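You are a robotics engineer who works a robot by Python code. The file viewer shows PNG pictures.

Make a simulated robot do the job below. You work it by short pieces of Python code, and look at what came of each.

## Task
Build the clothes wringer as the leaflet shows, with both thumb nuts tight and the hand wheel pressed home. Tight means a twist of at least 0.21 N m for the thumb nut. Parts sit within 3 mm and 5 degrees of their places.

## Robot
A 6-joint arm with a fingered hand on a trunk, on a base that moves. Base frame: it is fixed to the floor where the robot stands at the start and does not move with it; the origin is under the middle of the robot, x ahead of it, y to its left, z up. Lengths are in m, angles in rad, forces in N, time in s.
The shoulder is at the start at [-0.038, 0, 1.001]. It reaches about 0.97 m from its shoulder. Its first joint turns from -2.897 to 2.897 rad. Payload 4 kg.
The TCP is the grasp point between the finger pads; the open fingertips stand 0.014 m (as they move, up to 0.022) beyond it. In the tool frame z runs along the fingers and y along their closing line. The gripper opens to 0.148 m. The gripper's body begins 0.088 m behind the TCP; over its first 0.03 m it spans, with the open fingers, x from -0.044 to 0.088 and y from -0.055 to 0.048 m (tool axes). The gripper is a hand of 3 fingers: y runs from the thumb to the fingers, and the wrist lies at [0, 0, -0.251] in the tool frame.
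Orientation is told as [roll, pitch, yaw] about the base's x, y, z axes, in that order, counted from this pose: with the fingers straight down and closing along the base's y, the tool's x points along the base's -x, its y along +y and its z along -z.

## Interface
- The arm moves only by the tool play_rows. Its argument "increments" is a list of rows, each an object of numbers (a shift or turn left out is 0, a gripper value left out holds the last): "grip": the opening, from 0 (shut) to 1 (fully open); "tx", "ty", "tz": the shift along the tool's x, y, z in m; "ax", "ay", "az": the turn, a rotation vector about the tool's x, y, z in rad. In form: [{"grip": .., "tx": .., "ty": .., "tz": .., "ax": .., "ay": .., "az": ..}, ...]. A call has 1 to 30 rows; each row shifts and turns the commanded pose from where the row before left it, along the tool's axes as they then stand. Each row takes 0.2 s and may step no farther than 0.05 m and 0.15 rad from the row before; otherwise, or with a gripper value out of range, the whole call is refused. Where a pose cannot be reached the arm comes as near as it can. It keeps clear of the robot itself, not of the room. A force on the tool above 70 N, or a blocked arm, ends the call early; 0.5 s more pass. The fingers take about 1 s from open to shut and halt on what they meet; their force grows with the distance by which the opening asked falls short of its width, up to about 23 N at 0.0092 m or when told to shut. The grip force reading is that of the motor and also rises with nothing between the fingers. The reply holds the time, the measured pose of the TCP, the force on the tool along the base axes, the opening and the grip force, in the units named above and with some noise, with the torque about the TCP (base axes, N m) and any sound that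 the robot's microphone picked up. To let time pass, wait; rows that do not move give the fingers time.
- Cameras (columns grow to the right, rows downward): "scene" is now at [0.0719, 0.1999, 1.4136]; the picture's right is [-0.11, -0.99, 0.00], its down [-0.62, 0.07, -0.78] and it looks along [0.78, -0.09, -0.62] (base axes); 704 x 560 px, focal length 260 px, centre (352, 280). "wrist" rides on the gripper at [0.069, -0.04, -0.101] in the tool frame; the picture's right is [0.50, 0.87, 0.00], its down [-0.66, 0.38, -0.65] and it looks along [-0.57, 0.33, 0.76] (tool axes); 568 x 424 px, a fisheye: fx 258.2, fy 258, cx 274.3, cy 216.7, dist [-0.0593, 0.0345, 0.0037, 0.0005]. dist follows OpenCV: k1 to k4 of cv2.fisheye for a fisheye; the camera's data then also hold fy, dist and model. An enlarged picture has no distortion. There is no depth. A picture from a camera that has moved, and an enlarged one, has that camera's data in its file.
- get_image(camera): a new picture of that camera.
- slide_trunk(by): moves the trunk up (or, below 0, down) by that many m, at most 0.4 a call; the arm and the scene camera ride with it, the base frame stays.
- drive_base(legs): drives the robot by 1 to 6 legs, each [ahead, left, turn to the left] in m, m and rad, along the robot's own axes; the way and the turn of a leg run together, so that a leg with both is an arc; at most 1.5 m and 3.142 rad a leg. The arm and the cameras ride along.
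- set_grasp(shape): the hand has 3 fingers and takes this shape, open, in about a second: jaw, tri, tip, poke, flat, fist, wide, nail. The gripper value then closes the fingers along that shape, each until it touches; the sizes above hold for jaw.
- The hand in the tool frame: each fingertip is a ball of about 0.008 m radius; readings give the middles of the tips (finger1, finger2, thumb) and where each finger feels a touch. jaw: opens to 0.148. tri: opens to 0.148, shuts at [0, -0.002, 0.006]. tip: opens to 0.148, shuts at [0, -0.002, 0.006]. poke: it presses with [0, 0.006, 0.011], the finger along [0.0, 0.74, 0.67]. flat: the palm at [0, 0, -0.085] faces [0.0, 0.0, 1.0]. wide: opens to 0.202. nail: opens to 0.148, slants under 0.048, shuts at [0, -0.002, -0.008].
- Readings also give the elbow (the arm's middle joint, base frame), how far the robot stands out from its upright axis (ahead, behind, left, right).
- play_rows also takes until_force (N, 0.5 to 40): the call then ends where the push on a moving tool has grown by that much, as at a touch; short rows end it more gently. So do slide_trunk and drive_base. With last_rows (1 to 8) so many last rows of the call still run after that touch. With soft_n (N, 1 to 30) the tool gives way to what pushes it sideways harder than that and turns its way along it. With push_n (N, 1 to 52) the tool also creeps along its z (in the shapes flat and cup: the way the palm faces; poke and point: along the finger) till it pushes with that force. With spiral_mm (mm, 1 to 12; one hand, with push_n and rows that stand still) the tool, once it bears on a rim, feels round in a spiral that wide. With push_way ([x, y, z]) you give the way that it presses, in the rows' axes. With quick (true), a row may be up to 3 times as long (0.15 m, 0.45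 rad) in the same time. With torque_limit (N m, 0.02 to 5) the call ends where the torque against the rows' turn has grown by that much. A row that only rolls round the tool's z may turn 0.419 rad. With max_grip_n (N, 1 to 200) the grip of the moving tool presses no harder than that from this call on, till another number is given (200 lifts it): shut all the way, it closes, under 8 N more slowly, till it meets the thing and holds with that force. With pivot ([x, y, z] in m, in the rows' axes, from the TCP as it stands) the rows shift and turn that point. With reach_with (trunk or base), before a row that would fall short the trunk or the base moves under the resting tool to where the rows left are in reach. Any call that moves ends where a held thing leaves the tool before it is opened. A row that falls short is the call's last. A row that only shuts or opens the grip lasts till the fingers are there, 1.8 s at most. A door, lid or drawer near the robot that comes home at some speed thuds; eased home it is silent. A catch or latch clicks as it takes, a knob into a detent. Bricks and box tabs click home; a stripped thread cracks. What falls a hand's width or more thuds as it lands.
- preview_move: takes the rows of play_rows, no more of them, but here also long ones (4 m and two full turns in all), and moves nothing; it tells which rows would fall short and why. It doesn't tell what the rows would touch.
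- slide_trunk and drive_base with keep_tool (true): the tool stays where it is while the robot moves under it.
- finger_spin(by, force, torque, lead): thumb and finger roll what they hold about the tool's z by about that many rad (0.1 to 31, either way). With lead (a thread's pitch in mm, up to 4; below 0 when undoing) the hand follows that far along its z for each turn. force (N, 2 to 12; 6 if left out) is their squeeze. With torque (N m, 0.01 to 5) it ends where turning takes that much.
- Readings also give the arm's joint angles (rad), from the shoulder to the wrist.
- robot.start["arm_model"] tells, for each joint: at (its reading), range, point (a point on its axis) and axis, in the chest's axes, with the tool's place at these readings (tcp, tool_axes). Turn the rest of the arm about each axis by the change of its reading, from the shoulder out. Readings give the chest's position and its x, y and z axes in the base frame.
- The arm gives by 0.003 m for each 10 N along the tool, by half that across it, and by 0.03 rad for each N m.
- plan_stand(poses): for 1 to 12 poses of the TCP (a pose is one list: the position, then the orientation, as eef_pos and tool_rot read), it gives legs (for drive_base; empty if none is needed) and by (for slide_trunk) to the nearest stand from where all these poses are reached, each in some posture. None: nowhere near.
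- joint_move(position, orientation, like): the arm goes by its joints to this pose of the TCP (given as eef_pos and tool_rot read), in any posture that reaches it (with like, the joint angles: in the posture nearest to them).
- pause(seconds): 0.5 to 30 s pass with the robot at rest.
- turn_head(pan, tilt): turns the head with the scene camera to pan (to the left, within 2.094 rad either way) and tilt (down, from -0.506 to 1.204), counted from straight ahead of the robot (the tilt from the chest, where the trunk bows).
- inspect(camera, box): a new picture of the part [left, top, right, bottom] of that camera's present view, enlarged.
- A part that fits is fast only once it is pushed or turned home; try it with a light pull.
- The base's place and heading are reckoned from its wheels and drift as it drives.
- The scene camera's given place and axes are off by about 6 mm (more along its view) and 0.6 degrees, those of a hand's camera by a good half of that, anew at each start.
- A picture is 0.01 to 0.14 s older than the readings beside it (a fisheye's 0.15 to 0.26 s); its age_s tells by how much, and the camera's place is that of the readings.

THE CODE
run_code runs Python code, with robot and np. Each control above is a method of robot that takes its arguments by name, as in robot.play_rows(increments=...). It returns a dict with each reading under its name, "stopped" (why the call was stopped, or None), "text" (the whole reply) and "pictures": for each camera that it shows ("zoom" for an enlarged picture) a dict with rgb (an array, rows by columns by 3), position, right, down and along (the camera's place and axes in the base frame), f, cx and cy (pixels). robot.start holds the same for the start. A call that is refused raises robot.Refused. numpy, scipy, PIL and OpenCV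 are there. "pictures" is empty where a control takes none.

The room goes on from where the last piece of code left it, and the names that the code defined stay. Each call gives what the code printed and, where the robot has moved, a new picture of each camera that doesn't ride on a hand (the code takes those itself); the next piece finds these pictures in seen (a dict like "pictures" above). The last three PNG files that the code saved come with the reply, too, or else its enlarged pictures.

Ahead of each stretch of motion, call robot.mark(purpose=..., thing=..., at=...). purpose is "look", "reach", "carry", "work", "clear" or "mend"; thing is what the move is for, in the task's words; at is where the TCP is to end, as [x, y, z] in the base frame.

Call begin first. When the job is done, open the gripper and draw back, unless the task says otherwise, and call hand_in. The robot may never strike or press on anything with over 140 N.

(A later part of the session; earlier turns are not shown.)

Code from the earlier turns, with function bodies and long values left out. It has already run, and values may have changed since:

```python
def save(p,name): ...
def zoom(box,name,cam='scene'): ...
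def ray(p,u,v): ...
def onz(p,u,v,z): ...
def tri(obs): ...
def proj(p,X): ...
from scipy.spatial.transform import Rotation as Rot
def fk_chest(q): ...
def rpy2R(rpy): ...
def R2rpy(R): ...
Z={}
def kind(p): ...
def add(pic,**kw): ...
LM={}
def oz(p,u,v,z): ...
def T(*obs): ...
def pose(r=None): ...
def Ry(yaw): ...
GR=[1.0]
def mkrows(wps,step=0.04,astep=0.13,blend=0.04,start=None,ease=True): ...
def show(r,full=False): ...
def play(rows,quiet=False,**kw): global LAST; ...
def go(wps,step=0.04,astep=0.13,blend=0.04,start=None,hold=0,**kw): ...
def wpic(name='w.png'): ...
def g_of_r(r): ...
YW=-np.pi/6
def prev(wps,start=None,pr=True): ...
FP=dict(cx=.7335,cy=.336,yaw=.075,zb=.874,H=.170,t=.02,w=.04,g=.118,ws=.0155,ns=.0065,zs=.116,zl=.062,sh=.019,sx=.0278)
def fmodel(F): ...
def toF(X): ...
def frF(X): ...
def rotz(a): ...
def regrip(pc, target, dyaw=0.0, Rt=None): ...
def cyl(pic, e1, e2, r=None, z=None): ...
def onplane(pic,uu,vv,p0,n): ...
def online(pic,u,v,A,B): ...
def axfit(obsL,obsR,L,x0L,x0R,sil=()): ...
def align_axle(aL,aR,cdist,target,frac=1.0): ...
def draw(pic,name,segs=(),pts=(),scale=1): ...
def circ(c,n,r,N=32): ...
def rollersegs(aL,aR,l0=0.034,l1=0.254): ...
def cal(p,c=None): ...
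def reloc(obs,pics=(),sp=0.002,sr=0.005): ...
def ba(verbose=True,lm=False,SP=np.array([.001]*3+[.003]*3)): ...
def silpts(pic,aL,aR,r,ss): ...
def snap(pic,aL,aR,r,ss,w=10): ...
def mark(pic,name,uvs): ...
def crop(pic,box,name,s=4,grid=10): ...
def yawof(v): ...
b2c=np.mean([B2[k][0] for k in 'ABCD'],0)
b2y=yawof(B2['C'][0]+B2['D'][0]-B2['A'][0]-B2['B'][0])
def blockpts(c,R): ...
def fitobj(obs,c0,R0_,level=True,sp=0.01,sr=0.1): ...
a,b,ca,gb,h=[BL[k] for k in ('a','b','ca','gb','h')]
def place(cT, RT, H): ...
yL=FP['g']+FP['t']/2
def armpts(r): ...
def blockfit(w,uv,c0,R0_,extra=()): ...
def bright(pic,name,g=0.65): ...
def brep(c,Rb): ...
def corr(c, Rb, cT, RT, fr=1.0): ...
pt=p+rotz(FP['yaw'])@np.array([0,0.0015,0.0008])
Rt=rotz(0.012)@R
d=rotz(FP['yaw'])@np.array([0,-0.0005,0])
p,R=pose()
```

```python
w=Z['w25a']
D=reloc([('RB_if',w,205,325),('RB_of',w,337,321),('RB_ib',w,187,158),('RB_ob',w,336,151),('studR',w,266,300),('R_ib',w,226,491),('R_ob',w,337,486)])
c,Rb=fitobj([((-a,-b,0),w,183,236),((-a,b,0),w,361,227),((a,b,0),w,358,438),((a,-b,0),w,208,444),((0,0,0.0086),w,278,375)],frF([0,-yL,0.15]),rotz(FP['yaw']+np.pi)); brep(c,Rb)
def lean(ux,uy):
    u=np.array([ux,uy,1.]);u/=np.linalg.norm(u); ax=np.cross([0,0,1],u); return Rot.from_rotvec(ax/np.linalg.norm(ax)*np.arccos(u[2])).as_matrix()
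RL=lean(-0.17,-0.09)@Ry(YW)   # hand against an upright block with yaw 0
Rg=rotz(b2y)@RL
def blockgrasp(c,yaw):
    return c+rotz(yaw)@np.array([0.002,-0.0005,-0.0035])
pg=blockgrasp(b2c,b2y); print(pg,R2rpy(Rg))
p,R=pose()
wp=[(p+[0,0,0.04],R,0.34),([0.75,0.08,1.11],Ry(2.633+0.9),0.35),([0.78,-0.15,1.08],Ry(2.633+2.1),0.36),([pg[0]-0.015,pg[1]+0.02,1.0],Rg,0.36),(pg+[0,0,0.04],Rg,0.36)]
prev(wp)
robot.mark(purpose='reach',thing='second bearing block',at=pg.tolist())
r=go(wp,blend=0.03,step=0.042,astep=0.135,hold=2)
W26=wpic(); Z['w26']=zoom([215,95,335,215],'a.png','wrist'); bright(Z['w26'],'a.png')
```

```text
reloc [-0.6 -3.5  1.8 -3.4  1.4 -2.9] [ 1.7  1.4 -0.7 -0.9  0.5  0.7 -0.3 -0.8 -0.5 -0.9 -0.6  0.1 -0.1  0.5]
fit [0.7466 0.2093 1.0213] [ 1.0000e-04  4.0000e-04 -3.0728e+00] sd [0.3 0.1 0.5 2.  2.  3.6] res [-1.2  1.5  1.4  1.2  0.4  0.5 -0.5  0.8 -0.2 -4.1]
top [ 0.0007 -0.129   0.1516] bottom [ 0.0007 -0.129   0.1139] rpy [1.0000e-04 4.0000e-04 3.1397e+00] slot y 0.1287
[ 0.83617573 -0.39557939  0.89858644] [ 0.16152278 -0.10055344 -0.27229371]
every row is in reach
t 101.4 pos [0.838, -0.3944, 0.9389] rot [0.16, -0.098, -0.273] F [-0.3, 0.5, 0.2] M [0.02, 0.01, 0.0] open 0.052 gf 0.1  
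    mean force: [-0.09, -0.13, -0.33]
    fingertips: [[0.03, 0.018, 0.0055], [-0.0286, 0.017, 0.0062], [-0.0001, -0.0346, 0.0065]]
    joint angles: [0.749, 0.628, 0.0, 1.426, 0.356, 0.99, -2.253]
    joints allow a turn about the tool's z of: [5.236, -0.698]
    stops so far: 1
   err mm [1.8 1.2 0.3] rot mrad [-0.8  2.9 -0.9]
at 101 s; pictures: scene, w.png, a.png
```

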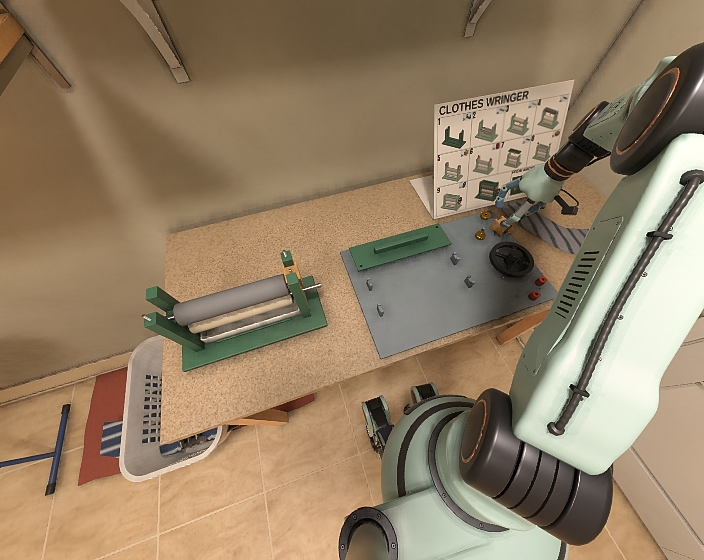

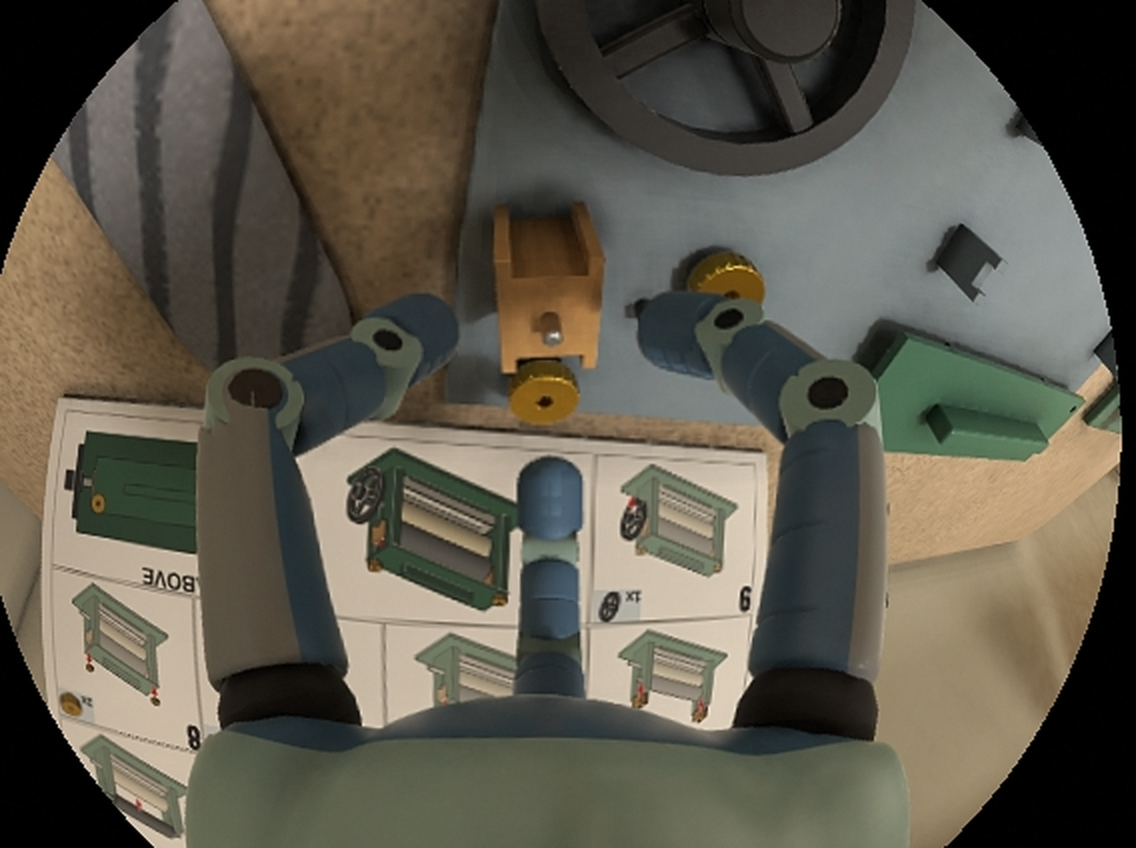

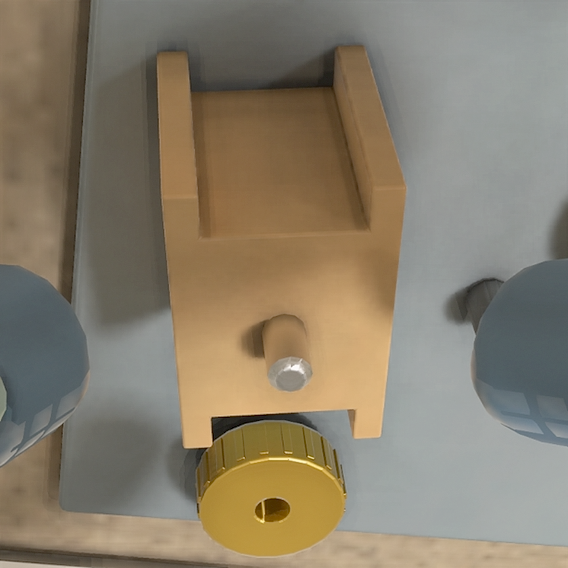

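```python
Z['above']=zoom([28,205,108,285],'b.png','wrist'); bright(Z['above'],'b.png')
Z['fin']=zoom([165,215,265,315],'c.png','wrist'); bright(Z['fin'],'c.png')
w=Z['w26']
c,Rb=fitobj([((-a,-b,0),w,161,198),((-a,b,0),w,406,187),((a,b,0),w,381,437),((a,-b,0),w,183,448),((-a,-b,-h),w,157,52),((-a,b,-h),w,364,45)],b2c,rotz(b2y))
by=Rot.from_matrix(Rb).as_euler('xyz')[2]; Rg=rotz(by)@RL; pg=blockgrasp(c,by); print(pg)
r=go([(pg,Rg)],step=0.016,hold=1)
r=play([{'grip':0.0}],max_grip_n=12)
r=play([{},{}])
Z['w27']=zoom([205,120,345,270],'a.png','wrist'); bright(Z['w27'],'a.png')
```

```text
fit [ 0.8339 -0.3926  0.9046] [-1.000e-04  8.000e-04  2.591e-01] sd [0.2 0.1 0.3 1.7 1.7 2.6] res [ 0.  -0.6 -0.1 -0.2 -0.6  0.2  0.5  0.4 -0.1  0.4  0.3 -0. ]
[ 0.83594426 -0.39256895  0.90105792]
t 102.7 pos [0.8354, -0.3934, 0.8989] rot [0.16, -0.098, -0.273] F [-0.6, 0.5, -0.6] M [0.0, 0.01, 0.03] open 0.052 gf 0.1  
    fingertips: [[0.03, 0.018, 0.0055], [-0.0286, 0.017, 0.0062], [-0.0001, -0.0346, 0.0065]]
    joint angles: [0.742, 0.677, 0.0, 1.461, 0.377, 0.909, -2.283]
    joints allow a turn about the tool's z of: [5.236, -0.698]
    stops so far: 1
   err mm [-0.5 -0.8 -2.2] rot mrad [-0.8  2.9 -0.5]
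t 104.0 pos [0.8355, -0.3933, 0.899] rot [0.16, -0.098, -0.273] F [0.0, 0.1, 0.0] M [0.01, -0.01, -0.03] open 0.0305 gf 8.5  
    mean force: [0.06, 0.33, 0.09]
    fingertips: [[0.0209, 0.0123, 0.0067], [-0.0163, 0.0095, 0.0062], [-0.0001, -0.0261, 0.0059]]
    touch: [[0.0166, 0.0068, 0.0056], [-0.0099, 0.0056, 0.0044], [0.0031, -0.0195, 0.0073]]
    joint angles: [0.742, 0.677, 0.0, 1.461, 0.377, 0.909, -2.283]
    joints allow a turn about the tool's z of: [5.236, -0.698]
    stops so far: 1
t 104.9 pos [0.8354, -0.3933, 0.8992] rot [0.16, -0.098, -0.273] F [-0.5, 0.0, 0.4] M [0.0, -0.01, 0.02] open 0.0292 gf 10.3  
    mean force: [0.15, -0.38, 0.44]
    fingertips: [[0.0175, 0.0132, 0.0045], [-0.013, 0.008, 0.0042], [0.0, -0.0243, 0.0051]]
    touch: [[0.0164, 0.008, 0.0044], [-0.0085, 0.0047, 0.0031], [0.0029, -0.0185, 0.0062]]
    joint angles: [0.742, 0.677, 0.0, 1.461, 0.375, 0.911, -2.281]
    joints allow a turn about the tool's z of: [5.236, -0.698]
    stops so far: 1
at 105 s; pictures: scene, b.png, c.png, a.png
```

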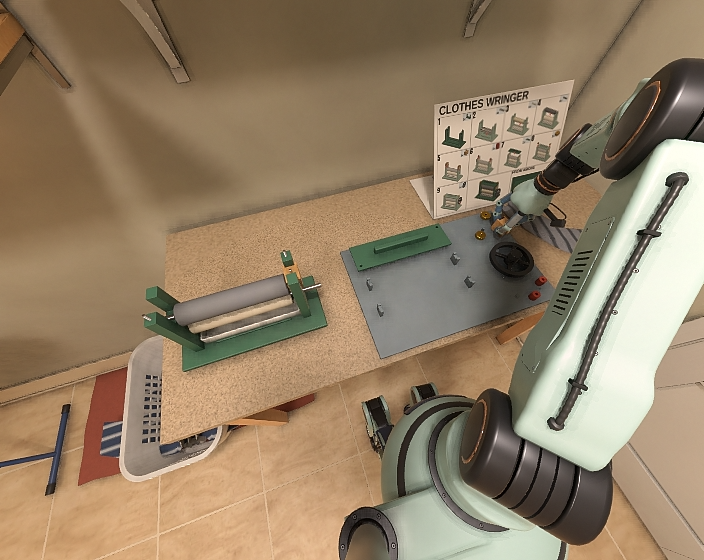

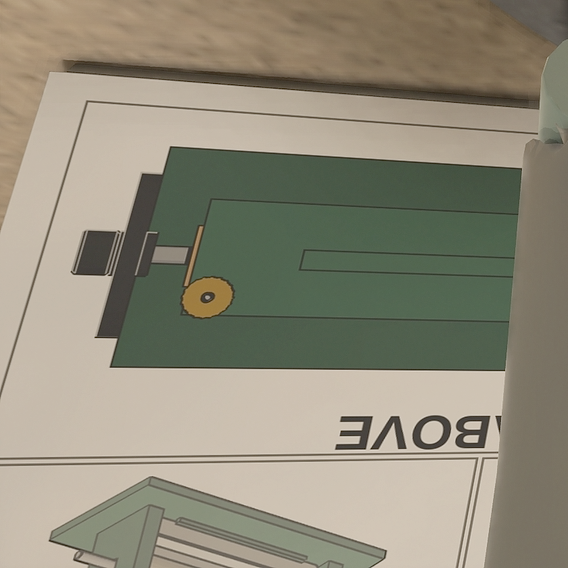

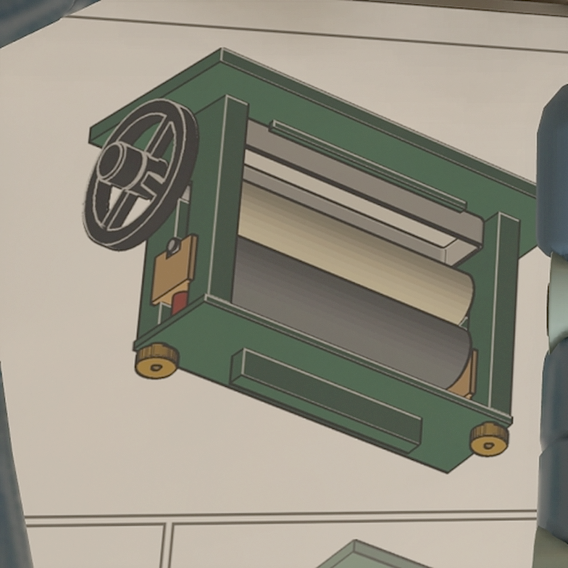

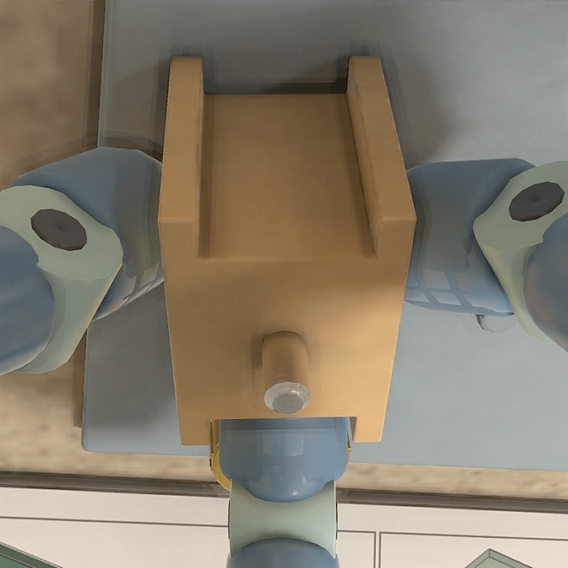

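```python
c,Rb=blockfit(Z['w27'],[(158,220),(416,219),(381,441),(181,444),(171,57),(380,56),(197,258),(378,256)],c,Rb)
p,R=pose(); HB=(R.T@(c-p),R.T@Rb); print(HB[0])
pt,Rt=place(frF([0,yL,FP['H']+h+0.021]),rotz(FP['yaw']),HB); print(pt,R2rpy(Rt))
def shelfgap(p,R):
    out=[]
    for s in (0.15,0.18,0.21,0.251):
        X=p-R[:,2]*s; dx=max(0.742-X[0],0);dy=max(0.505-X[1],0);dz=max(1.312-X[2],X[2]-1.336,0); out.append(round(float(np.sqrt(dx*dx+dy*dy+dz*dz)),3))
    return out
print(shelfgap(pt,Rt),shelfgap(pt-[0,0,0.04],Rt),'touched at',shelfgap(np.array([0.736,0.4572,1.0979]),rpy2R([-0.042,0.031,-0.423])))
wp=[(p+[0,0,0.05],R),([0.78,-0.10,1.07],),([0.745,0.14,1.12],Rt),(pt+[0.0,-0.07,0.014],Rt),(pt,Rt)]
prev(wp)
```

```text
fit [ 0.8305 -0.3953  0.9059] [ 0.0479 -0.0527  0.2397] sd [0.2 0.1 0.2 3.  2.9 2.8] res [ 0.4  0.4  0.7 -1.  -0.2  0.1 -0.1  1.1  1.  -0.9 -0.3 -0.3  1.   0.3
 -2.5  0.3]
[ 0.00349812 -0.00203731 -0.00750921]
[0.73259672 0.46706589 1.09364041] [ 0.09226486 -0.07541451 -0.43745323]
[0.087, 0.068, 0.059, 0.063] [0.121, 0.097, 0.077, 0.063] touched at [0.078, 0.055, 0.043, 0.043]
every row is in reach
at 105 s; pictures: scene
```

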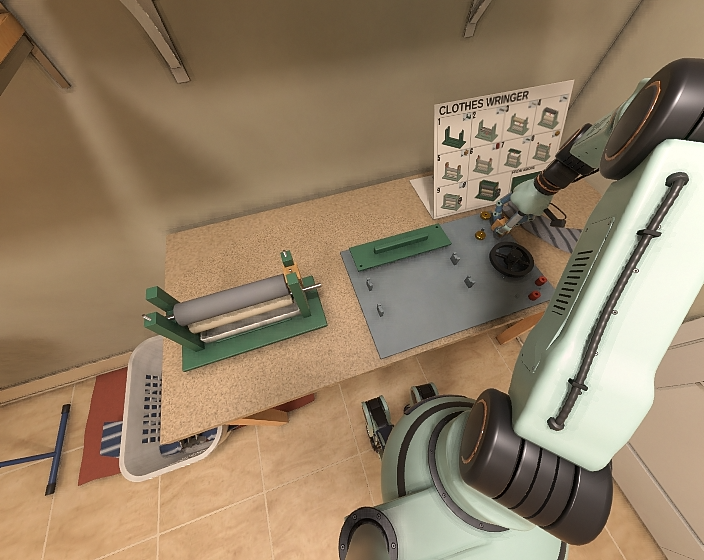

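```python
robot.mark(purpose='carry',thing='second bearing block',at=(pt-[0,0,0.037]).tolist())
rows,end=mkrows(wp[:-1],0.04,0.13,0.05,ease=True)
rows2,_=mkrows(wp[-1:],0.018,0.13,0,start=end[:2],ease=False)
r=play(rows+rows2+[{},{},{}])
Z['w28a']=zoom([228,55,328,185],'a.png','wrist'); Z['w28b']=zoom([228,150,328,250],'b.png','wrist'); Z['w28c']=zoom([25,120,110,215],'c.png','wrist')
for k,n in (('w28a','a.png'),('w28b','b.png'),('w28c','c.png')): bright(Z[k],n)
```

```text
t 111.3 pos [0.7265, 0.4658, 1.0925] rot [0.095, -0.082, -0.433] F [-0.5, 0.6, -1.1] M [0.01, 0.04, -0.02] open 0.0298 gf 8.4  
    mean force: [-0.41, -0.24, 0.18]
    fingertips: [[0.019, 0.0119, 0.005], [-0.0135, 0.0079, 0.004], [0.0002, -0.0247, 0.0047]]
    touch: [[0.0158, 0.0076, 0.0048], [-0.008, 0.0035, 0.0042], [0.0028, -0.019, 0.0057]]
    joint angles: [-1.035, 0.524, 0.0, 1.196, -0.213, 1.244, -0.065]
    joints allow a turn about the tool's z of: [2.967, -2.793]
    stops so far: 1
at 111 s; pictures: scene, a.png, b.png, c.png
```

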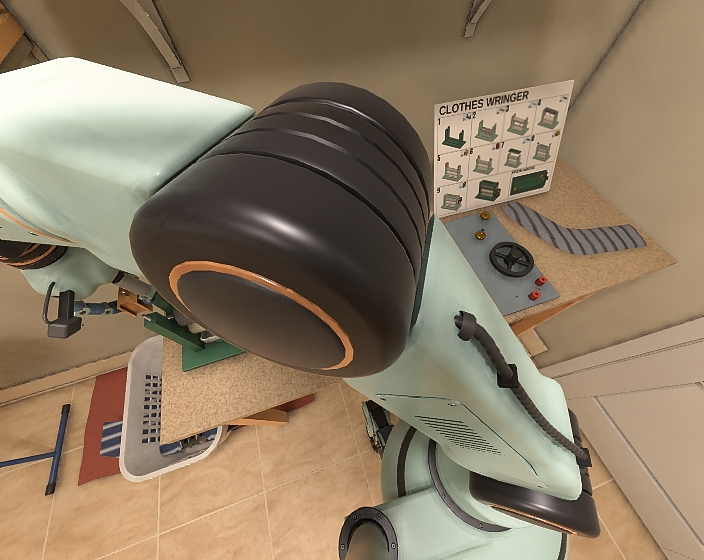

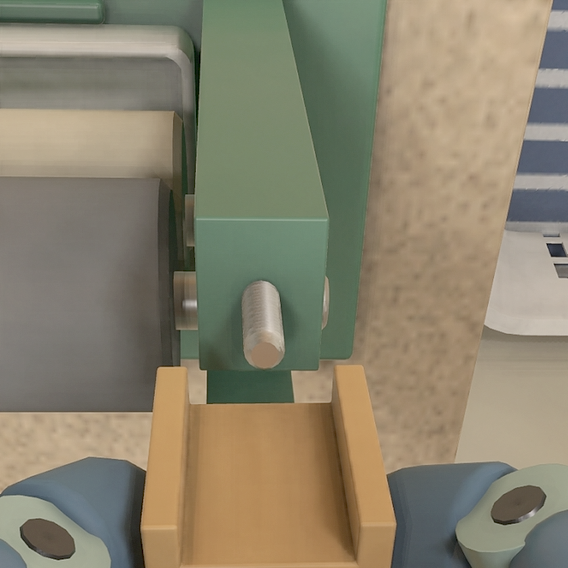

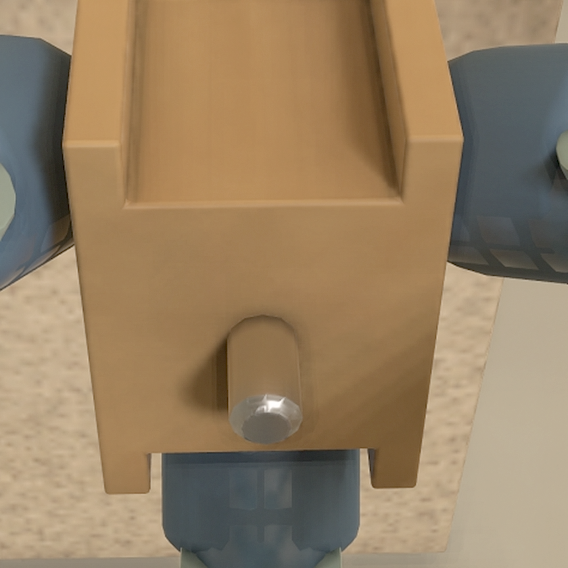

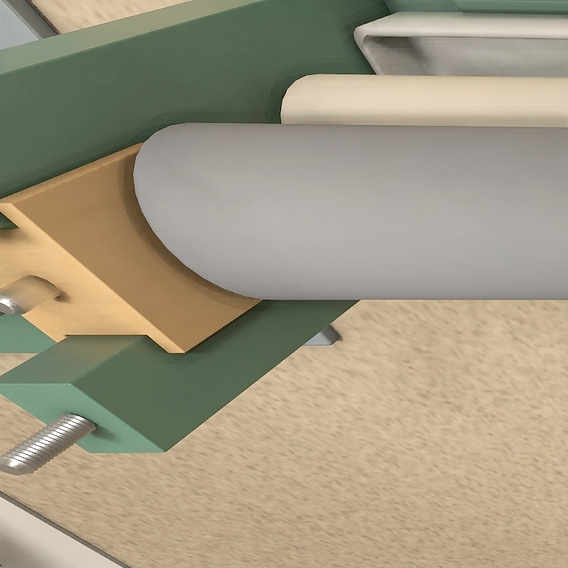

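```python
Z['w28d']=zoom([228,35,328,165],'a.png','wrist'); bright(Z['w28d'],'a.png')
wa,wb,wc,wd=Z['w28a'],Z['w28b'],Z['w28c'],Z['w28d']
print(proj(cal(wd),[LM['footLi'],LM['footLo']]))
ob=[('L_if',wa,195,219),('L_of',wa,328,219),('L_ib',wa,200,370),('L_ob',wa,319,370),('studL',wa,264,354),('RB_if',wc,72,383),('RB_ib',wc,163,452)]
D=reloc(ob,[wb,wd],sp=0.003,sr=0.008)
print(proj(cal(wd),[LM['footLi'],LM['footLo']]))
p,R=pose()
ex_=[((-a,-b,-h),wa,157,367),((-a,b,-h),wa,364,365),((-a,-gb,-h),wa,187,367),((-a,gb,-h),wa,335,365),((-ca,-gb,-h),wa,190,404),((-ca,gb,-h),wa,332,403),((ca,-gb,0),wb,149,452),((ca,gb,0),wb,369,448)]
c,Rb=blockfit(wb,[(62,143),(463,139),(416,487),(105,493),None,None,(123,206),(404,202)],p+R@HB[0],R@HB[1],extra=ex_)
brep(c,Rb)
```

```text
[[216.03614197  86.76116361]
 [280.56412105  87.98997846]]
reloc [ 1.2 -0.9  1.2  3.2  1.4 -1.6] [ 0.5 -1.1 -0.2  0.3  0.7  0.6 -1.6  0.9  0.4 -0.5 -1.8  0.1  2.2 -0.1]
[[211.91939675  90.80041295]
 [276.60046686  92.20039205]]
fit [0.7222 0.4655 1.0978] [ 0.008  -0.0029  0.0865] sd [0.1 0.  0.1 1.8 1.7 1.6] res [ 1.1  2.2 -0.1  1.3 -1.6 -0.1 -0.2 -0.4  2.3 -2.4 -3.9 -2.   1.3 -0.1
 -0.8  0.3  0.7 -0.3 -0.9  0.6 -0.1 -1.8 -0.2 -2.  -3.   1.8  5.3  1.7]
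top [-0.0056  0.1283  0.2281] bottom [-0.0055  0.1286  0.1904] rpy [ 0.008  -0.0029  0.0159] slot y 0.1287
at 111 s; pictures: a.png
```

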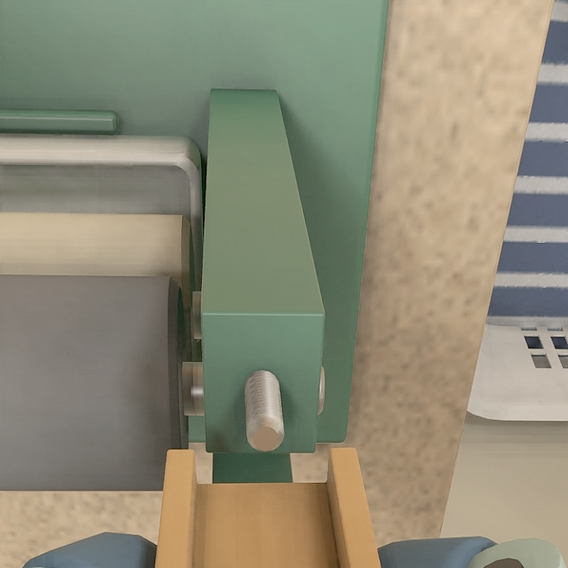

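```python
pt,Rt=corr(c,Rb,frF([0,yL,FP['H']+h+0.003]),rotz(FP['yaw']),0.75)
p,R=pose()
r=go([([pt[0],pt[1],p[2]-0.006],Rt),(pt,Rt)],step=0.006,blend=0,hold=3)
Z['w29a']=zoom([228,75,328,205],'a.png','wrist'); Z['w29d']=zoom([228,45,328,175],'b.png','wrist'); Z['s29']=zoom([115,275,185,345],'c.png')
for k,n in (('w29a','a.png'),('w29d','b.png'),('s29','c.png')): bright(Z[k],n)
```

```text
t 113.0 pos [0.7342, 0.4662, 1.0781] rot [0.085, -0.083, -0.441] F [0.4, 0.2, -0.7] M [0.01, 0.0, -0.04] open 0.0298 gf 8.4  
    mean force: [-0.14, -0.07, 0.08]
    fingertips: [[0.019, 0.0119, 0.005], [-0.0135, 0.0079, 0.004], [0.0002, -0.0247, 0.0047]]
    touch: [[0.0159, 0.0068, 0.005], [-0.0083, 0.0044, 0.0047], [0.0027, -0.0191, 0.0065]]
    joint angles: [-1.026, 0.552, 0.0, 1.187, -0.216, 1.234, -0.061]
    joints allow a turn about the tool's z of: [2.967, -2.967]
    stops so far: 1
   err mm [ 2.1 -0.3  0.7] rot mrad [-3.3  1.6  3.1]
at 113 s; pictures: scene, a.png, b.png, c.png
```

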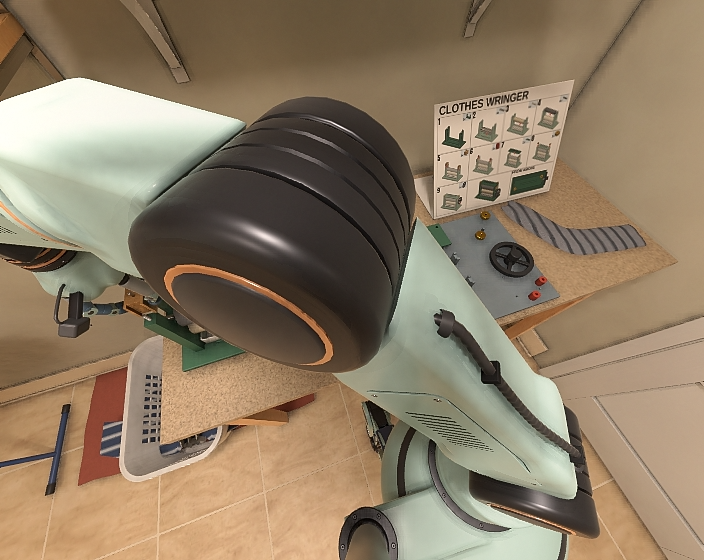

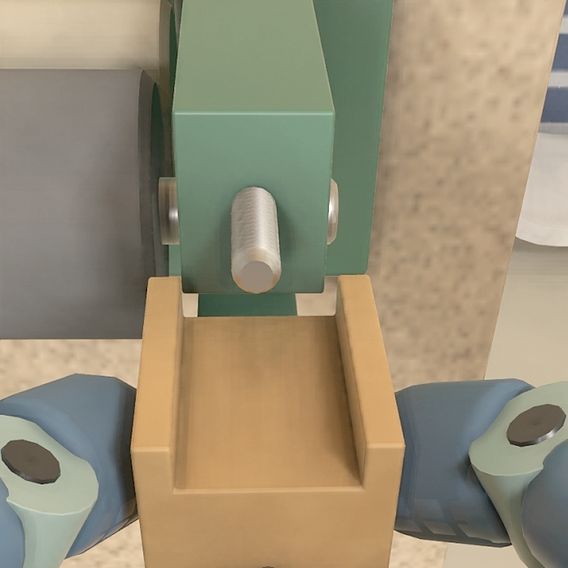

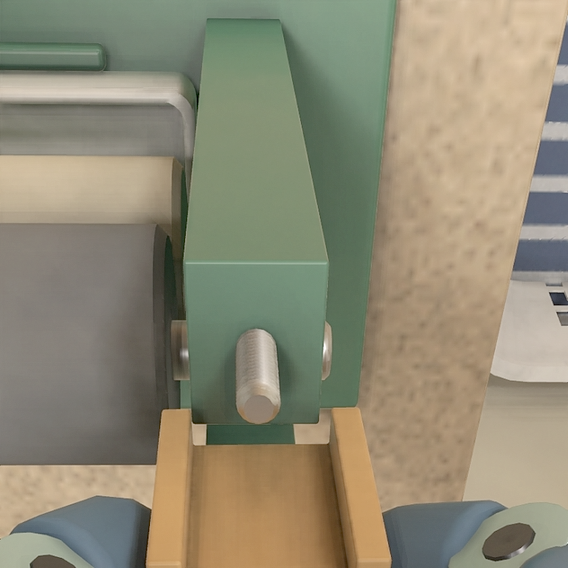

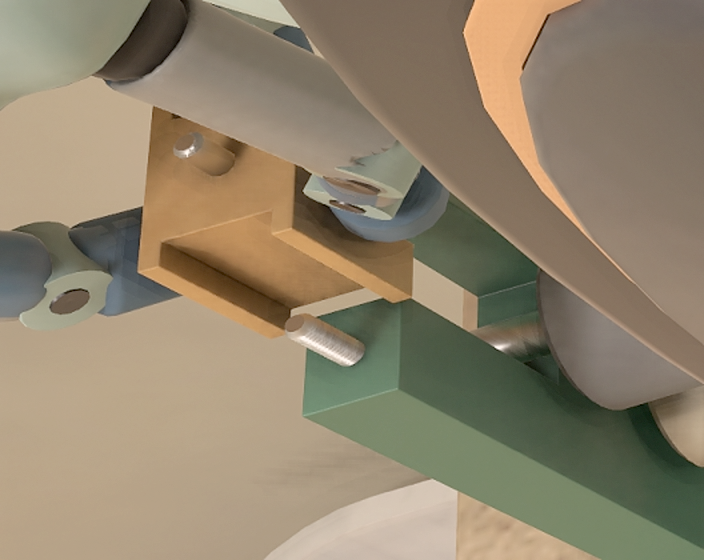

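```python
wa,wd,s=Z['w29a'],Z['w29d'],Z['s29']
D=reloc([('L_if',wa,172,113),('L_of',wa,333,112),('L_ib',wa,182,293),('L_ob',wa,323,293),('studL',wa,257,275),('footLi',wd,207,19),('footLo',wd,280,19)],sp=0.003,sr=0.005)
reloc([('L_of',s,303,416),('L_if',s,399,389),('studL',s,294,323)],sp=0.001,sr=0.003)
p,R=pose()
ex_=[((-a,-gb,-h),wa,181,276),((-a,gb,-h),wa,339,275),((-ca,-gb,-h),wa,183,317),((-ca,gb,-h),wa,336,315)]
sc=[((-a,b,0),s,138,272),((-a,-b,0),s,293,231),((-a,b,-h),s,271,336),((-a,-b,-h),s,411,298),((-ca,gb,-h),s,291,310),((0,0,0.0086),s,185,145)]
for e in (ex_,ex_+sc):
    c,Rb=blockfit(wa,[(131,449),(405,445),None,None,(148,276),(370,275),(173,491),(364,488)],p+R@HB[0],R@HB[1],extra=e); brep(c,Rb)
```

```text
reloc [ 1.3 -1.3  1.   0.6 -2.3  0.3] [ 1.  -1.1 -0.2  0.   1.4  1.  -0.8  0.4 -1.1 -0.1  0.4 -0.4 -0.8  0.2]
reloc [-0.1  0.1  0.4 -1.   0.4  0.9] [-0.5 -0.1 -1.7 -0.7  2.2  0.8]
fit [0.7276 0.4673 1.0838] [-0.0022 -0.0102  0.0743] sd [0.2 0.1 0.3 2.1 3.  3.8] res [-0.8  0.4  1.5  0.8  0.7  1.1  0.1  0.3  0.2 -0.9 -0.9 -0.6 -0.5  0.9
 -0.3  0.5 -0.1 -1.6  0.1 -1. ]
top [-1.000e-04  1.297e-01  2.142e-01] bottom [0.0002 0.1296 0.1765] rpy [-0.0022 -0.0102  0.0037] slot y 0.1287
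fit [0.7281 0.4674 1.0831] [-0.0038 -0.0082  0.0742] sd [0.1 0.1 0.1 1.9 2.2 3.3] res [ 0.3  0.3  0.3  0.4  1.   1.6 -1.   0.6  1.  -1.5 -1.7 -1.4 -0.4  1.3
 -1.2  0.9 -0.  -1.4 -0.7 -0.9 -1.8  0.5 -2.6 -2.3 -2.3  2.4 -0.2 -1.
 -0.6 -0.3  4.2  2. ]
top [0.0004 0.1297 0.2134] bottom [0.0007 0.1296 0.1757] rpy [-0.0038 -0.0082  0.0036] slot y 0.1287
at 113 s; pictures: none, as the robot has not moved
```

```python
p,R=pose()
d=rotz(FP['yaw'])@np.array([-0.0004,-0.0008,0])
r=go([(p+d+[0,0,-0.0015],R),(p+d+[0,0,-0.0175],R)],step=0.003,blend=0,until_force=3,hold=2)
Z['w30a']=zoom([228,75,328,205],'a.png','wrist'); Z['s30']=zoom([115,275,185,345],'c.png')
for k,n in (('w30a','a.png'),('s30','c.png')): bright(Z[k],n)
```

```text
t 114.4 pos [0.7318, 0.4666, 1.0728] rot [0.085, -0.083, -0.441] F [-0.4, 0.1, 0.3] M [0.01, 0.02, -0.01] open 0.0299 gf 10.0 STOP stopped in row 5: the force on the tool changed by as much as was asked; the commanded pose now lies on the row's line, as far along as the tool got
    fingertips: [[0.019, 0.0119, 0.005], [-0.013, 0.0083, 0.0051], [0.0002, -0.0247, 0.0047]]
    touch: [[0.016, 0.0081, 0.0059], [-0.0067, 0.0041, 0.003], [0.0029, -0.0184, 0.0048]]
    joint angles: [-1.026, 0.552, 0.0, 1.203, -0.216, 1.218, -0.056]
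    joints allow a turn about the tool's z of: [2.967, -2.967]
    stops so far: 1
    stopped in row 5: the force on the tool changed by as much as was asked; the commanded pose now lies on the row's line, as far along as the tool got
   err mm [-2.1  1.2 12.2] rot mrad [0. 0. 0.]
at 114 s; pictures: scene, a.png, c.png
```

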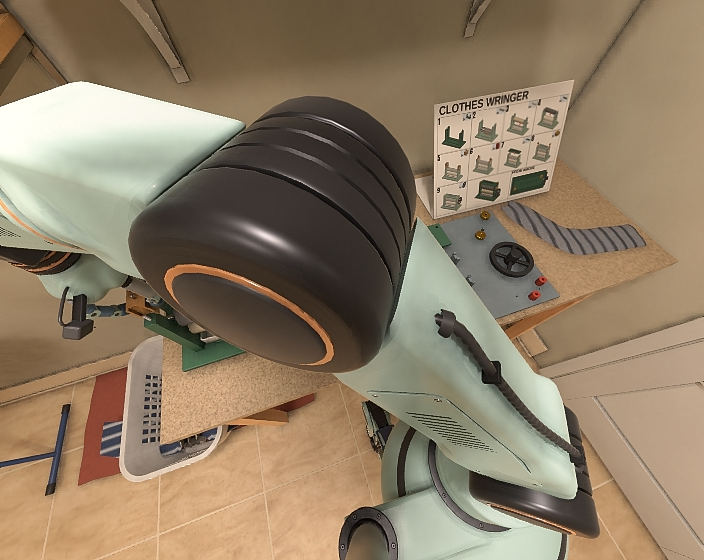

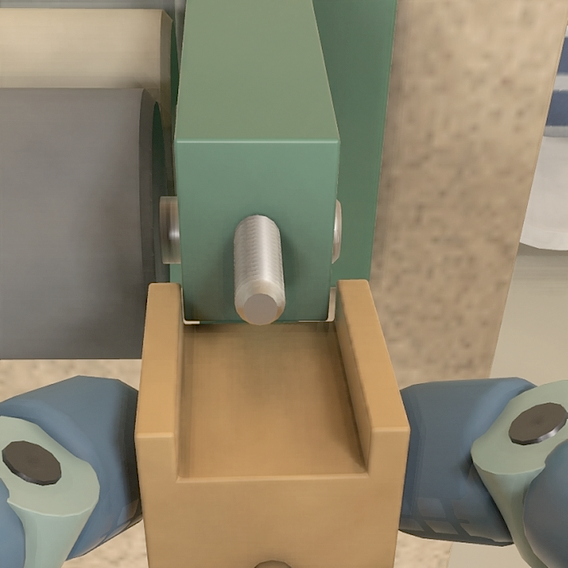

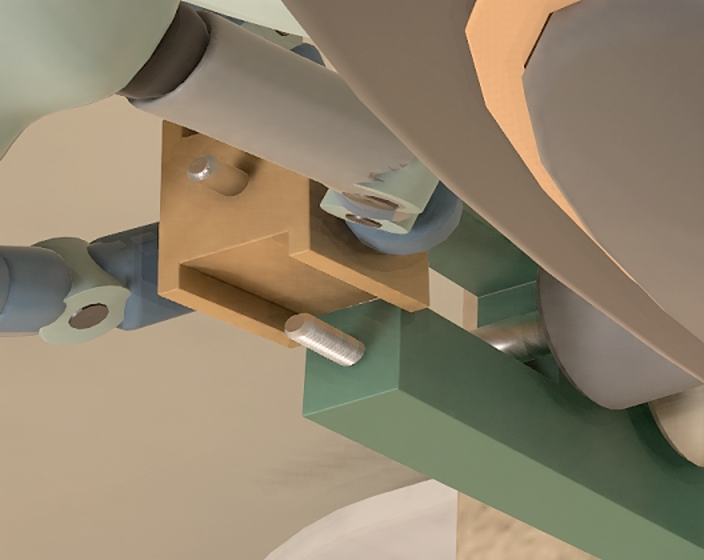

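```python
wa,s=Z['w30a'],Z['s30']
Z['w30d']=zoom([228,45,328,175],'b.png','wrist'); Z['w30b']=zoom([228,150,328,250],'a.png','wrist')
for k,n in (('w30b','a.png'),('w30d','b.png')): bright(Z[k],n)
```

```text
at 114 s; pictures: a.png, b.png
```

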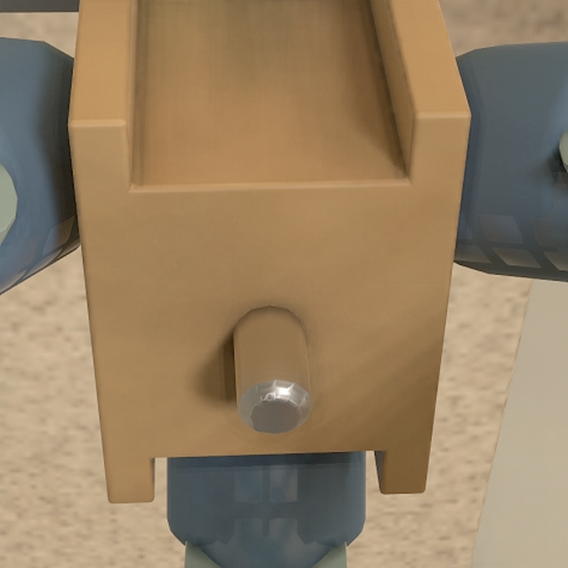

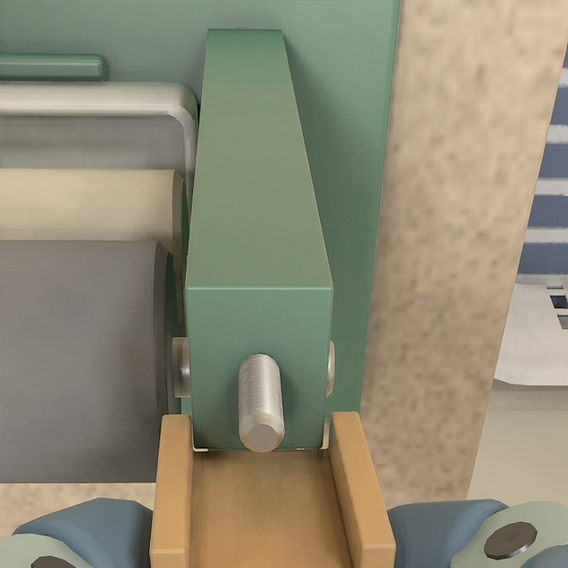

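```python
wa,wb,wd,s=Z['w30a'],Z['w30b'],Z['w30d'],Z['s30']
D=reloc([('L_if',wa,174,141),('L_of',wa,339,141),('L_ib',wa,185,321),('L_ob',wa,327,321),('studL',wa,260,307),('footLi',wd,208,29),('footLo',wd,282,29)],[wb],sp=0.003,sr=0.005)
reloc([('L_of',s,303,416),('L_if',s,399,389),('studL',s,294,323)],sp=0.001,sr=0.003)
p,R=pose()
ex_=[((-a,-b,-h),wa,149,283),((-a,b,-h),wa,369,280),((-a,-gb,-h),wa,181,283),((-a,gb,-h),wa,337,280),((-ca,-gb,-h),wa,184,325),((-ca,gb,-h),wa,335,322),((ca,-gb,0),wb,153,457),((ca,gb,0),wb,375,451)]
sc=[((-a,b,0),s,158,294),((-a,-b,0),s,309,250),((-a,b,-h),s,287,347),((-a,-b,-h),s,429,309),((a,b,0),s,164,121),((0,0,0.0086),s,199,168)]
for e in (ex_,ex_+sc):
    c,Rb=blockfit(wb,[(68,123),(471,115),(426,492),(108,502),None,None,(130,190),(411,182)],c,Rb,extra=e); brep(c,Rb)
print([toF(c+Rb@np.array([x,y,-h])).round(4) for x,y in [(-ca,-gb),(-ca,gb),(ca,-gb),(ca,gb)]],FP['H'])
```

```text
reloc [ 2.1 -0.5  2.1 -0.9 -1.4  1.2] [ 1.3 -0.8 -0.8 -0.5  0.3  0.7 -0.5  0.2 -0.3  0.5  0.7 -0.4 -0.8  0.4]
reloc [-0.1  0.1  0.4 -0.9  0.4  0.9] [-0.5 -0.1 -1.8 -0.8  2.2  0.8]
fit [0.7254 0.4673 1.0786] [-0.0163 -0.0718  0.0752] sd [0.1 0.  0.1 1.7 1.7 1.6] res [ 1.3  1.6 -0.7  1.6 -2.9  0.3  0.  -0.2  1.4 -3.1 -3.2 -1.1  1.2  0.6
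 -1.4  0.5  0.4  0.1 -0.2  0.9 -0.4 -2.9 -0.4 -2.2 -2.6  1.7  7.4  1. ]
top [-0.0023  0.1299  0.2089] bottom [0.0004 0.1293 0.1713] rpy [-0.0163 -0.0718  0.0046] slot y 0.1287
fit [0.7254 0.4673 1.0786] [-0.0161 -0.0709  0.0748] sd [0.1 0.  0.1 1.6 1.6 1.5] res [ 1.4  1.9 -0.6  2.1 -3.1  0.4 -0.1 -0.3  1.5 -2.8 -3.3 -0.7  1.3  0.5
 -1.3  0.6  0.5  0.1 -0.1  1.  -0.3 -2.9 -0.3 -2.2 -2.7  1.6  7.2  1.
 -1.4  1.  -1.   0.7  2.   1.5 -0.7 -2.  -2.   0.1  3.9  1.9]
top [-0.0023  0.1299  0.2089] bottom [0.0004 0.1293 0.1713] rpy [-0.0161 -0.0709  0.0042] slot y 0.1287
[array([-0.0146,  0.1186,  0.1704]), array([-0.0147,  0.1399,  0.1701]), array([0.0155, 0.1187, 0.1726]), array([0.0154, 0.14  , 0.1722])] 0.17229972099600205
at 114 s; pictures: none, as the robot has not moved
```

```python
p,R=pose()
d=rotz(FP['yaw'])@np.array([-0.0011,-0.0009,0])
r=go([(p+d+[0,0,0.0003],R),(p+d+[0,0,-0.0145],R)],step=0.003,blend=0,until_force=3.5,hold=2)
Z['w31a']=zoom([228,75,328,205],'a.png','wrist'); Z['s31']=zoom([115,275,185,345],'c.png')
for k,n in (('w31a','a.png'),('s31','c.png')): bright(Z[k],n)
```

```text
t 116.7 pos [0.7319, 0.4662, 1.0582] rot [0.085, -0.083, -0.441] F [-0.4, 0.5, 1.9] M [0.02, -0.04, 0.01] open 0.0304 gf 8.1  
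    mean force: [0.64, -0.17, 1.45]
    fingertips: [[0.019, 0.0119, 0.005], [-0.0138, 0.0075, 0.0039], [0.0002, -0.0247, 0.0047]]
    touch: [[0.0161, 0.0083, 0.0053], [-0.0106, 0.0043, 0.0092], [0.0031, -0.0188, 0.0055]]
    joint angles: [-1.023, 0.555, 0.0, 1.236, -0.22, 1.18, -0.051]
    joints allow a turn about the tool's z of: [2.967, -2.967]
    stops so far: 1
   err mm [ 1.1  0.6 -0.1] rot mrad [0. 0. 0.]
at 117 s; pictures: scene, a.png, c.png
```

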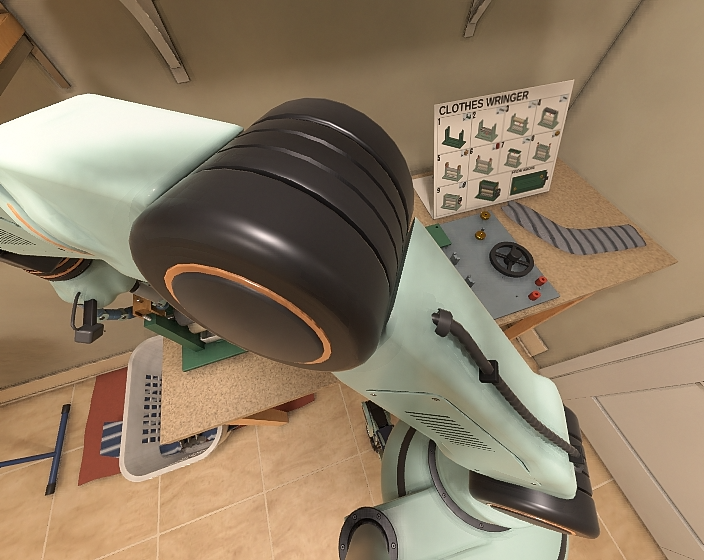

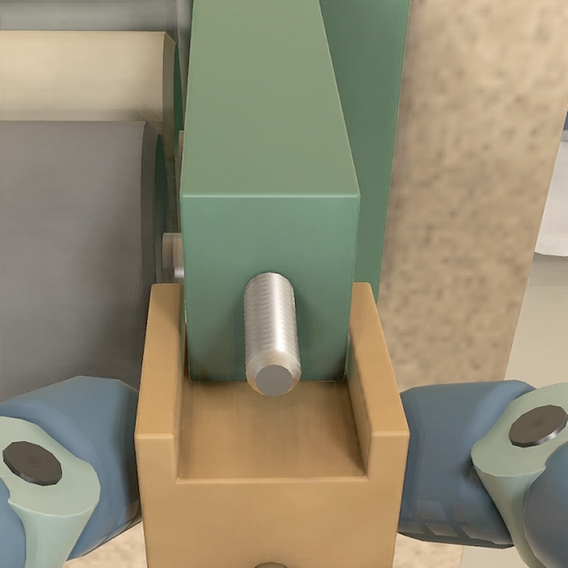

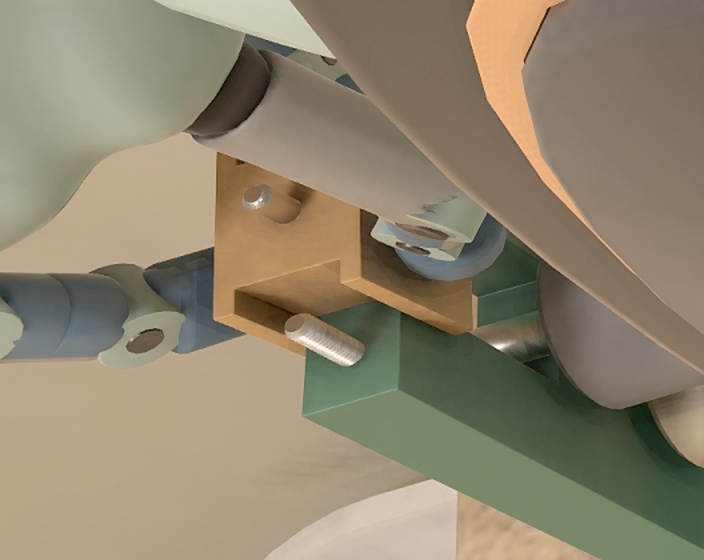

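```python
p,R=pose()
robot.mark(purpose='clear',thing='second bearing block',at=[float(p[0]),float(p[1]),1.085])
r=play([{'tz':-0.003,'grip':0.22},{'tz':-0.002,'grip':0.33},{},{}],max_grip_n=200)
Z['w32']=zoom([218,75,338,225],'a.png','wrist'); Z['s32']=zoom([125,280,205,355],'c.png')
for k,n in (('w32','a.png'),('s32','c.png')): bright(Z[k],n)
```

```text
t 117.7 pos [0.7312, 0.4647, 1.0614] rot [0.085, -0.083, -0.441] F [0.5, 0.2, -0.3] M [0.0, -0.02, 0.0] open 0.0502 gf 0.1  
    mean force: [-0.44, 0.52, 0.15]
    fingertips: [[0.0277, 0.0153, 0.0052], [-0.0268, 0.0168, 0.0063], [0.0002, -0.0329, 0.0062]]
    joint angles: [-1.023, 0.55, 0.0, 1.232, -0.218, 1.189, -0.052]
    joints allow a turn about the tool's z of: [2.967, -2.967]
    stops so far: 1
at 118 s; pictures: scene, a.png, c.png
```

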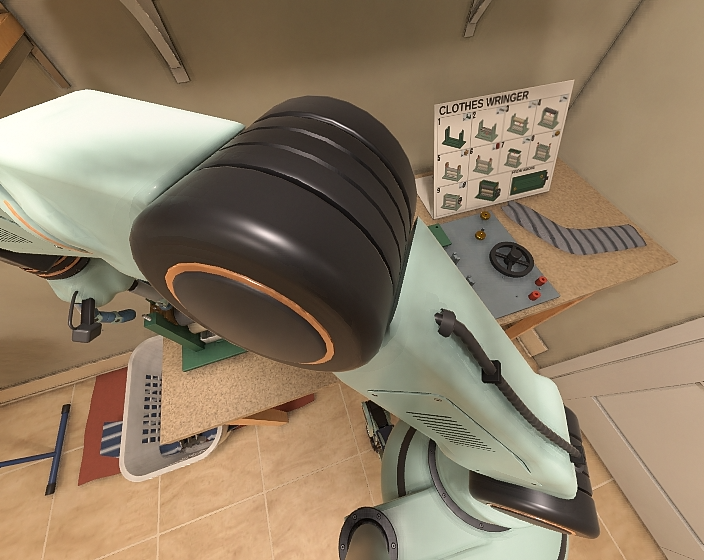

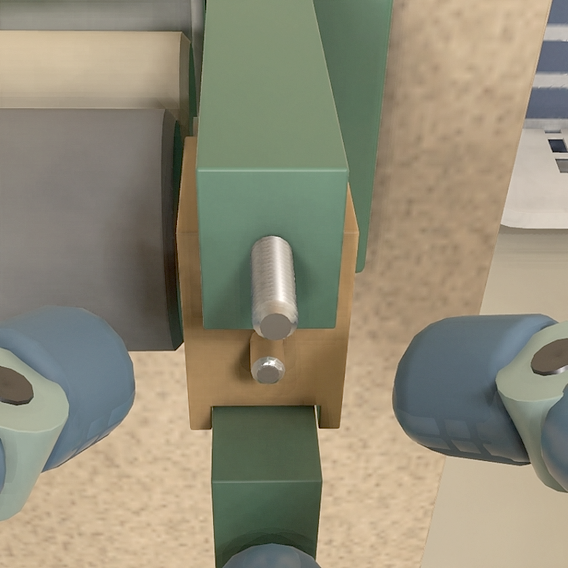

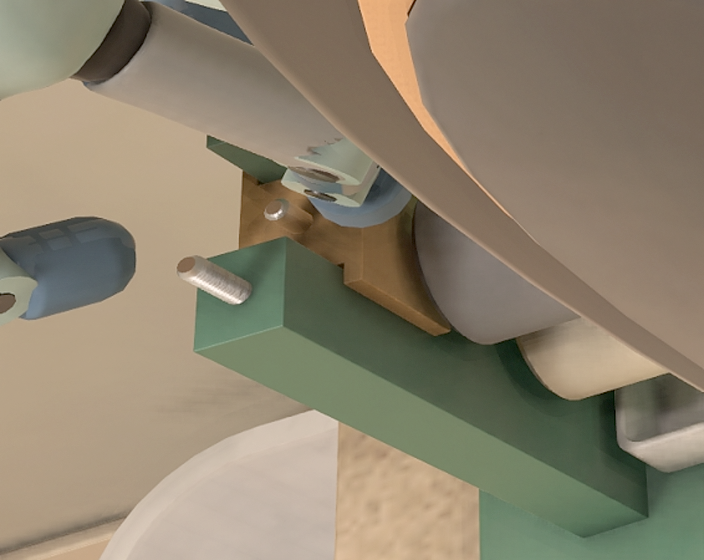

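```python
w=Z['w32']
LM['LB_of']=fmodel(FP)['LB_of']
D=reloc([('L_if',w,196,169),('L_of',w,348,169),('L_ib',w,203,328),('L_ob',w,336,328),('studL',w,275,325),('LB_if',w,212,481),('LB_of',w,322,481)])
c,Rb=fitobj([((-a,-b,0),w,175,231),((-a,b,0),w,358,231),((a,b,0),w,339,428),((a,-b,0),w,190,429),((-a,-b,-h),w,184,137)],frF([0,yL,0.15]),rotz(FP['yaw'])); brep(c,Rb)
for z in (0.160,0.161,0.162): print(z,toF(oz(w,268,374,FP['zb']+z)))
p,R=pose()
r=go([(p+[-0.002,-0.003,0.03],R),(p+[-0.01,-0.09,0.055],Ry(-0.3))],blend=0.015)
r=robot.set_grasp(shape='nail'); LAST=r; GR[0]=1.0; show(r)
Rg=Ry(0.0)
pg=LM['red1'].copy()
robot.mark(purpose='reach',thing='red spring',at=[float(pg[0]),float(pg[1]),0.885])
wp=[([0.72,0.12,1.11],Ry(-0.2),0.5),([0.68,-0.18,1.03],Rg,0.0),([pg[0],pg[1],0.935],Rg,0.0)]
prev(wp)
r=go(wp,blend=0.08,step=0.042,hold=3,max_grip_n=4)
W33=wpic(); Z['s33']=zoom([500,245,580,315],'c.png'); Z['w33']=zoom([205,140,345,280],'a.png','wrist')
```

```text
reloc [ 0.9 -1.4  2.2 -3.4 -0.4 -1.2] [ 0.7 -0.8 -0.5 -0.5  1.6  1.1 -1.7  0.6  0.  -0.2  0.1  0.6 -0.3 -0.5]
fit [0.728  0.4664 1.0212] [-0.0001 -0.0008  0.073 ] sd [0.3 0.1 0.5 1.9 1.9 3.5] res [ 0.2  0.7 -0.4  0.1  0.1 -0.3 -0.1  0.2  0.3 -0.9]
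top [0.0002 0.1288 0.1516] bottom [0.0003 0.1288 0.1139] rpy [-0.0001 -0.0008  0.0023] slot y 0.1287
0.16 [0.00157155 0.12904223 0.16      ]
0.161 [0.00083487 0.12900498 0.161     ]
0.162 [9.81824570e-05 1.28967738e-01 1.62000000e-01]
t 119.1 pos [0.7209, 0.3761, 1.1174] rot [0.007, 0.001, -0.301] F [0.6, 0.1, 0.1] M [0.01, -0.03, -0.04] open 0.0503 gf 0.0  
    fingertips: [[0.0277, 0.0153, 0.0052], [-0.028, 0.0161, 0.0059], [0.0002, -0.0329, 0.0062]]
    joint angles: [-0.929, 0.353, 0.0, 1.372, -0.126, 1.318, -0.321]
    joints allow a turn about the tool's z of: [3.316, -2.618]
    stops so far: 1
   err mm [-0.3  1.4  1. ] rot mrad [ 7.  -1.1 -1. ]
t 120.0 pos [0.7209, 0.3761, 1.1175] rot [0.005, 0.002, -0.301] F [0.3, 0.1, 0.1] M [-0.01, 0.01, 0.02] open 0.1406 gf 0.0  
    fingertips: [[0.07, 0.0402, 0.0068], [-0.0691, 0.0417, 0.0068], [-0.0005, -0.0812, 0.0059]]
    joint angles: [-0.93, 0.354, 0.0, 1.37, -0.127, 1.321, -0.319]
    stops so far: 1
every row is in reach
t 124.8 pos [0.6109, -0.3645, 0.9367] rot [-0.001, 0.0, -0.001] F [0.3, 0.2, 0.8] M [-0.01, 0.01, -0.03] open 0.0 gf 4.0  
    mean force: [-0.32, -0.09, -0.32]
    fingertips: [[0.0066, 0.0029, -0.0061], [-0.0054, 0.0027, -0.0056], [0.0001, -0.0075, -0.0084]]
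    joint angles: [0.96, 0.267, 0.0, 2.112, 0.201, 0.682, -2.684]
    joints allow a turn about the tool's z of: [5.585, -0.349]
    stops so far: 1
   err mm [-1.2 -0.3  1.7] rot mrad [-1.  0. -1.]
at 125 s; pictures: scene, w.png, c.png, a.png
```

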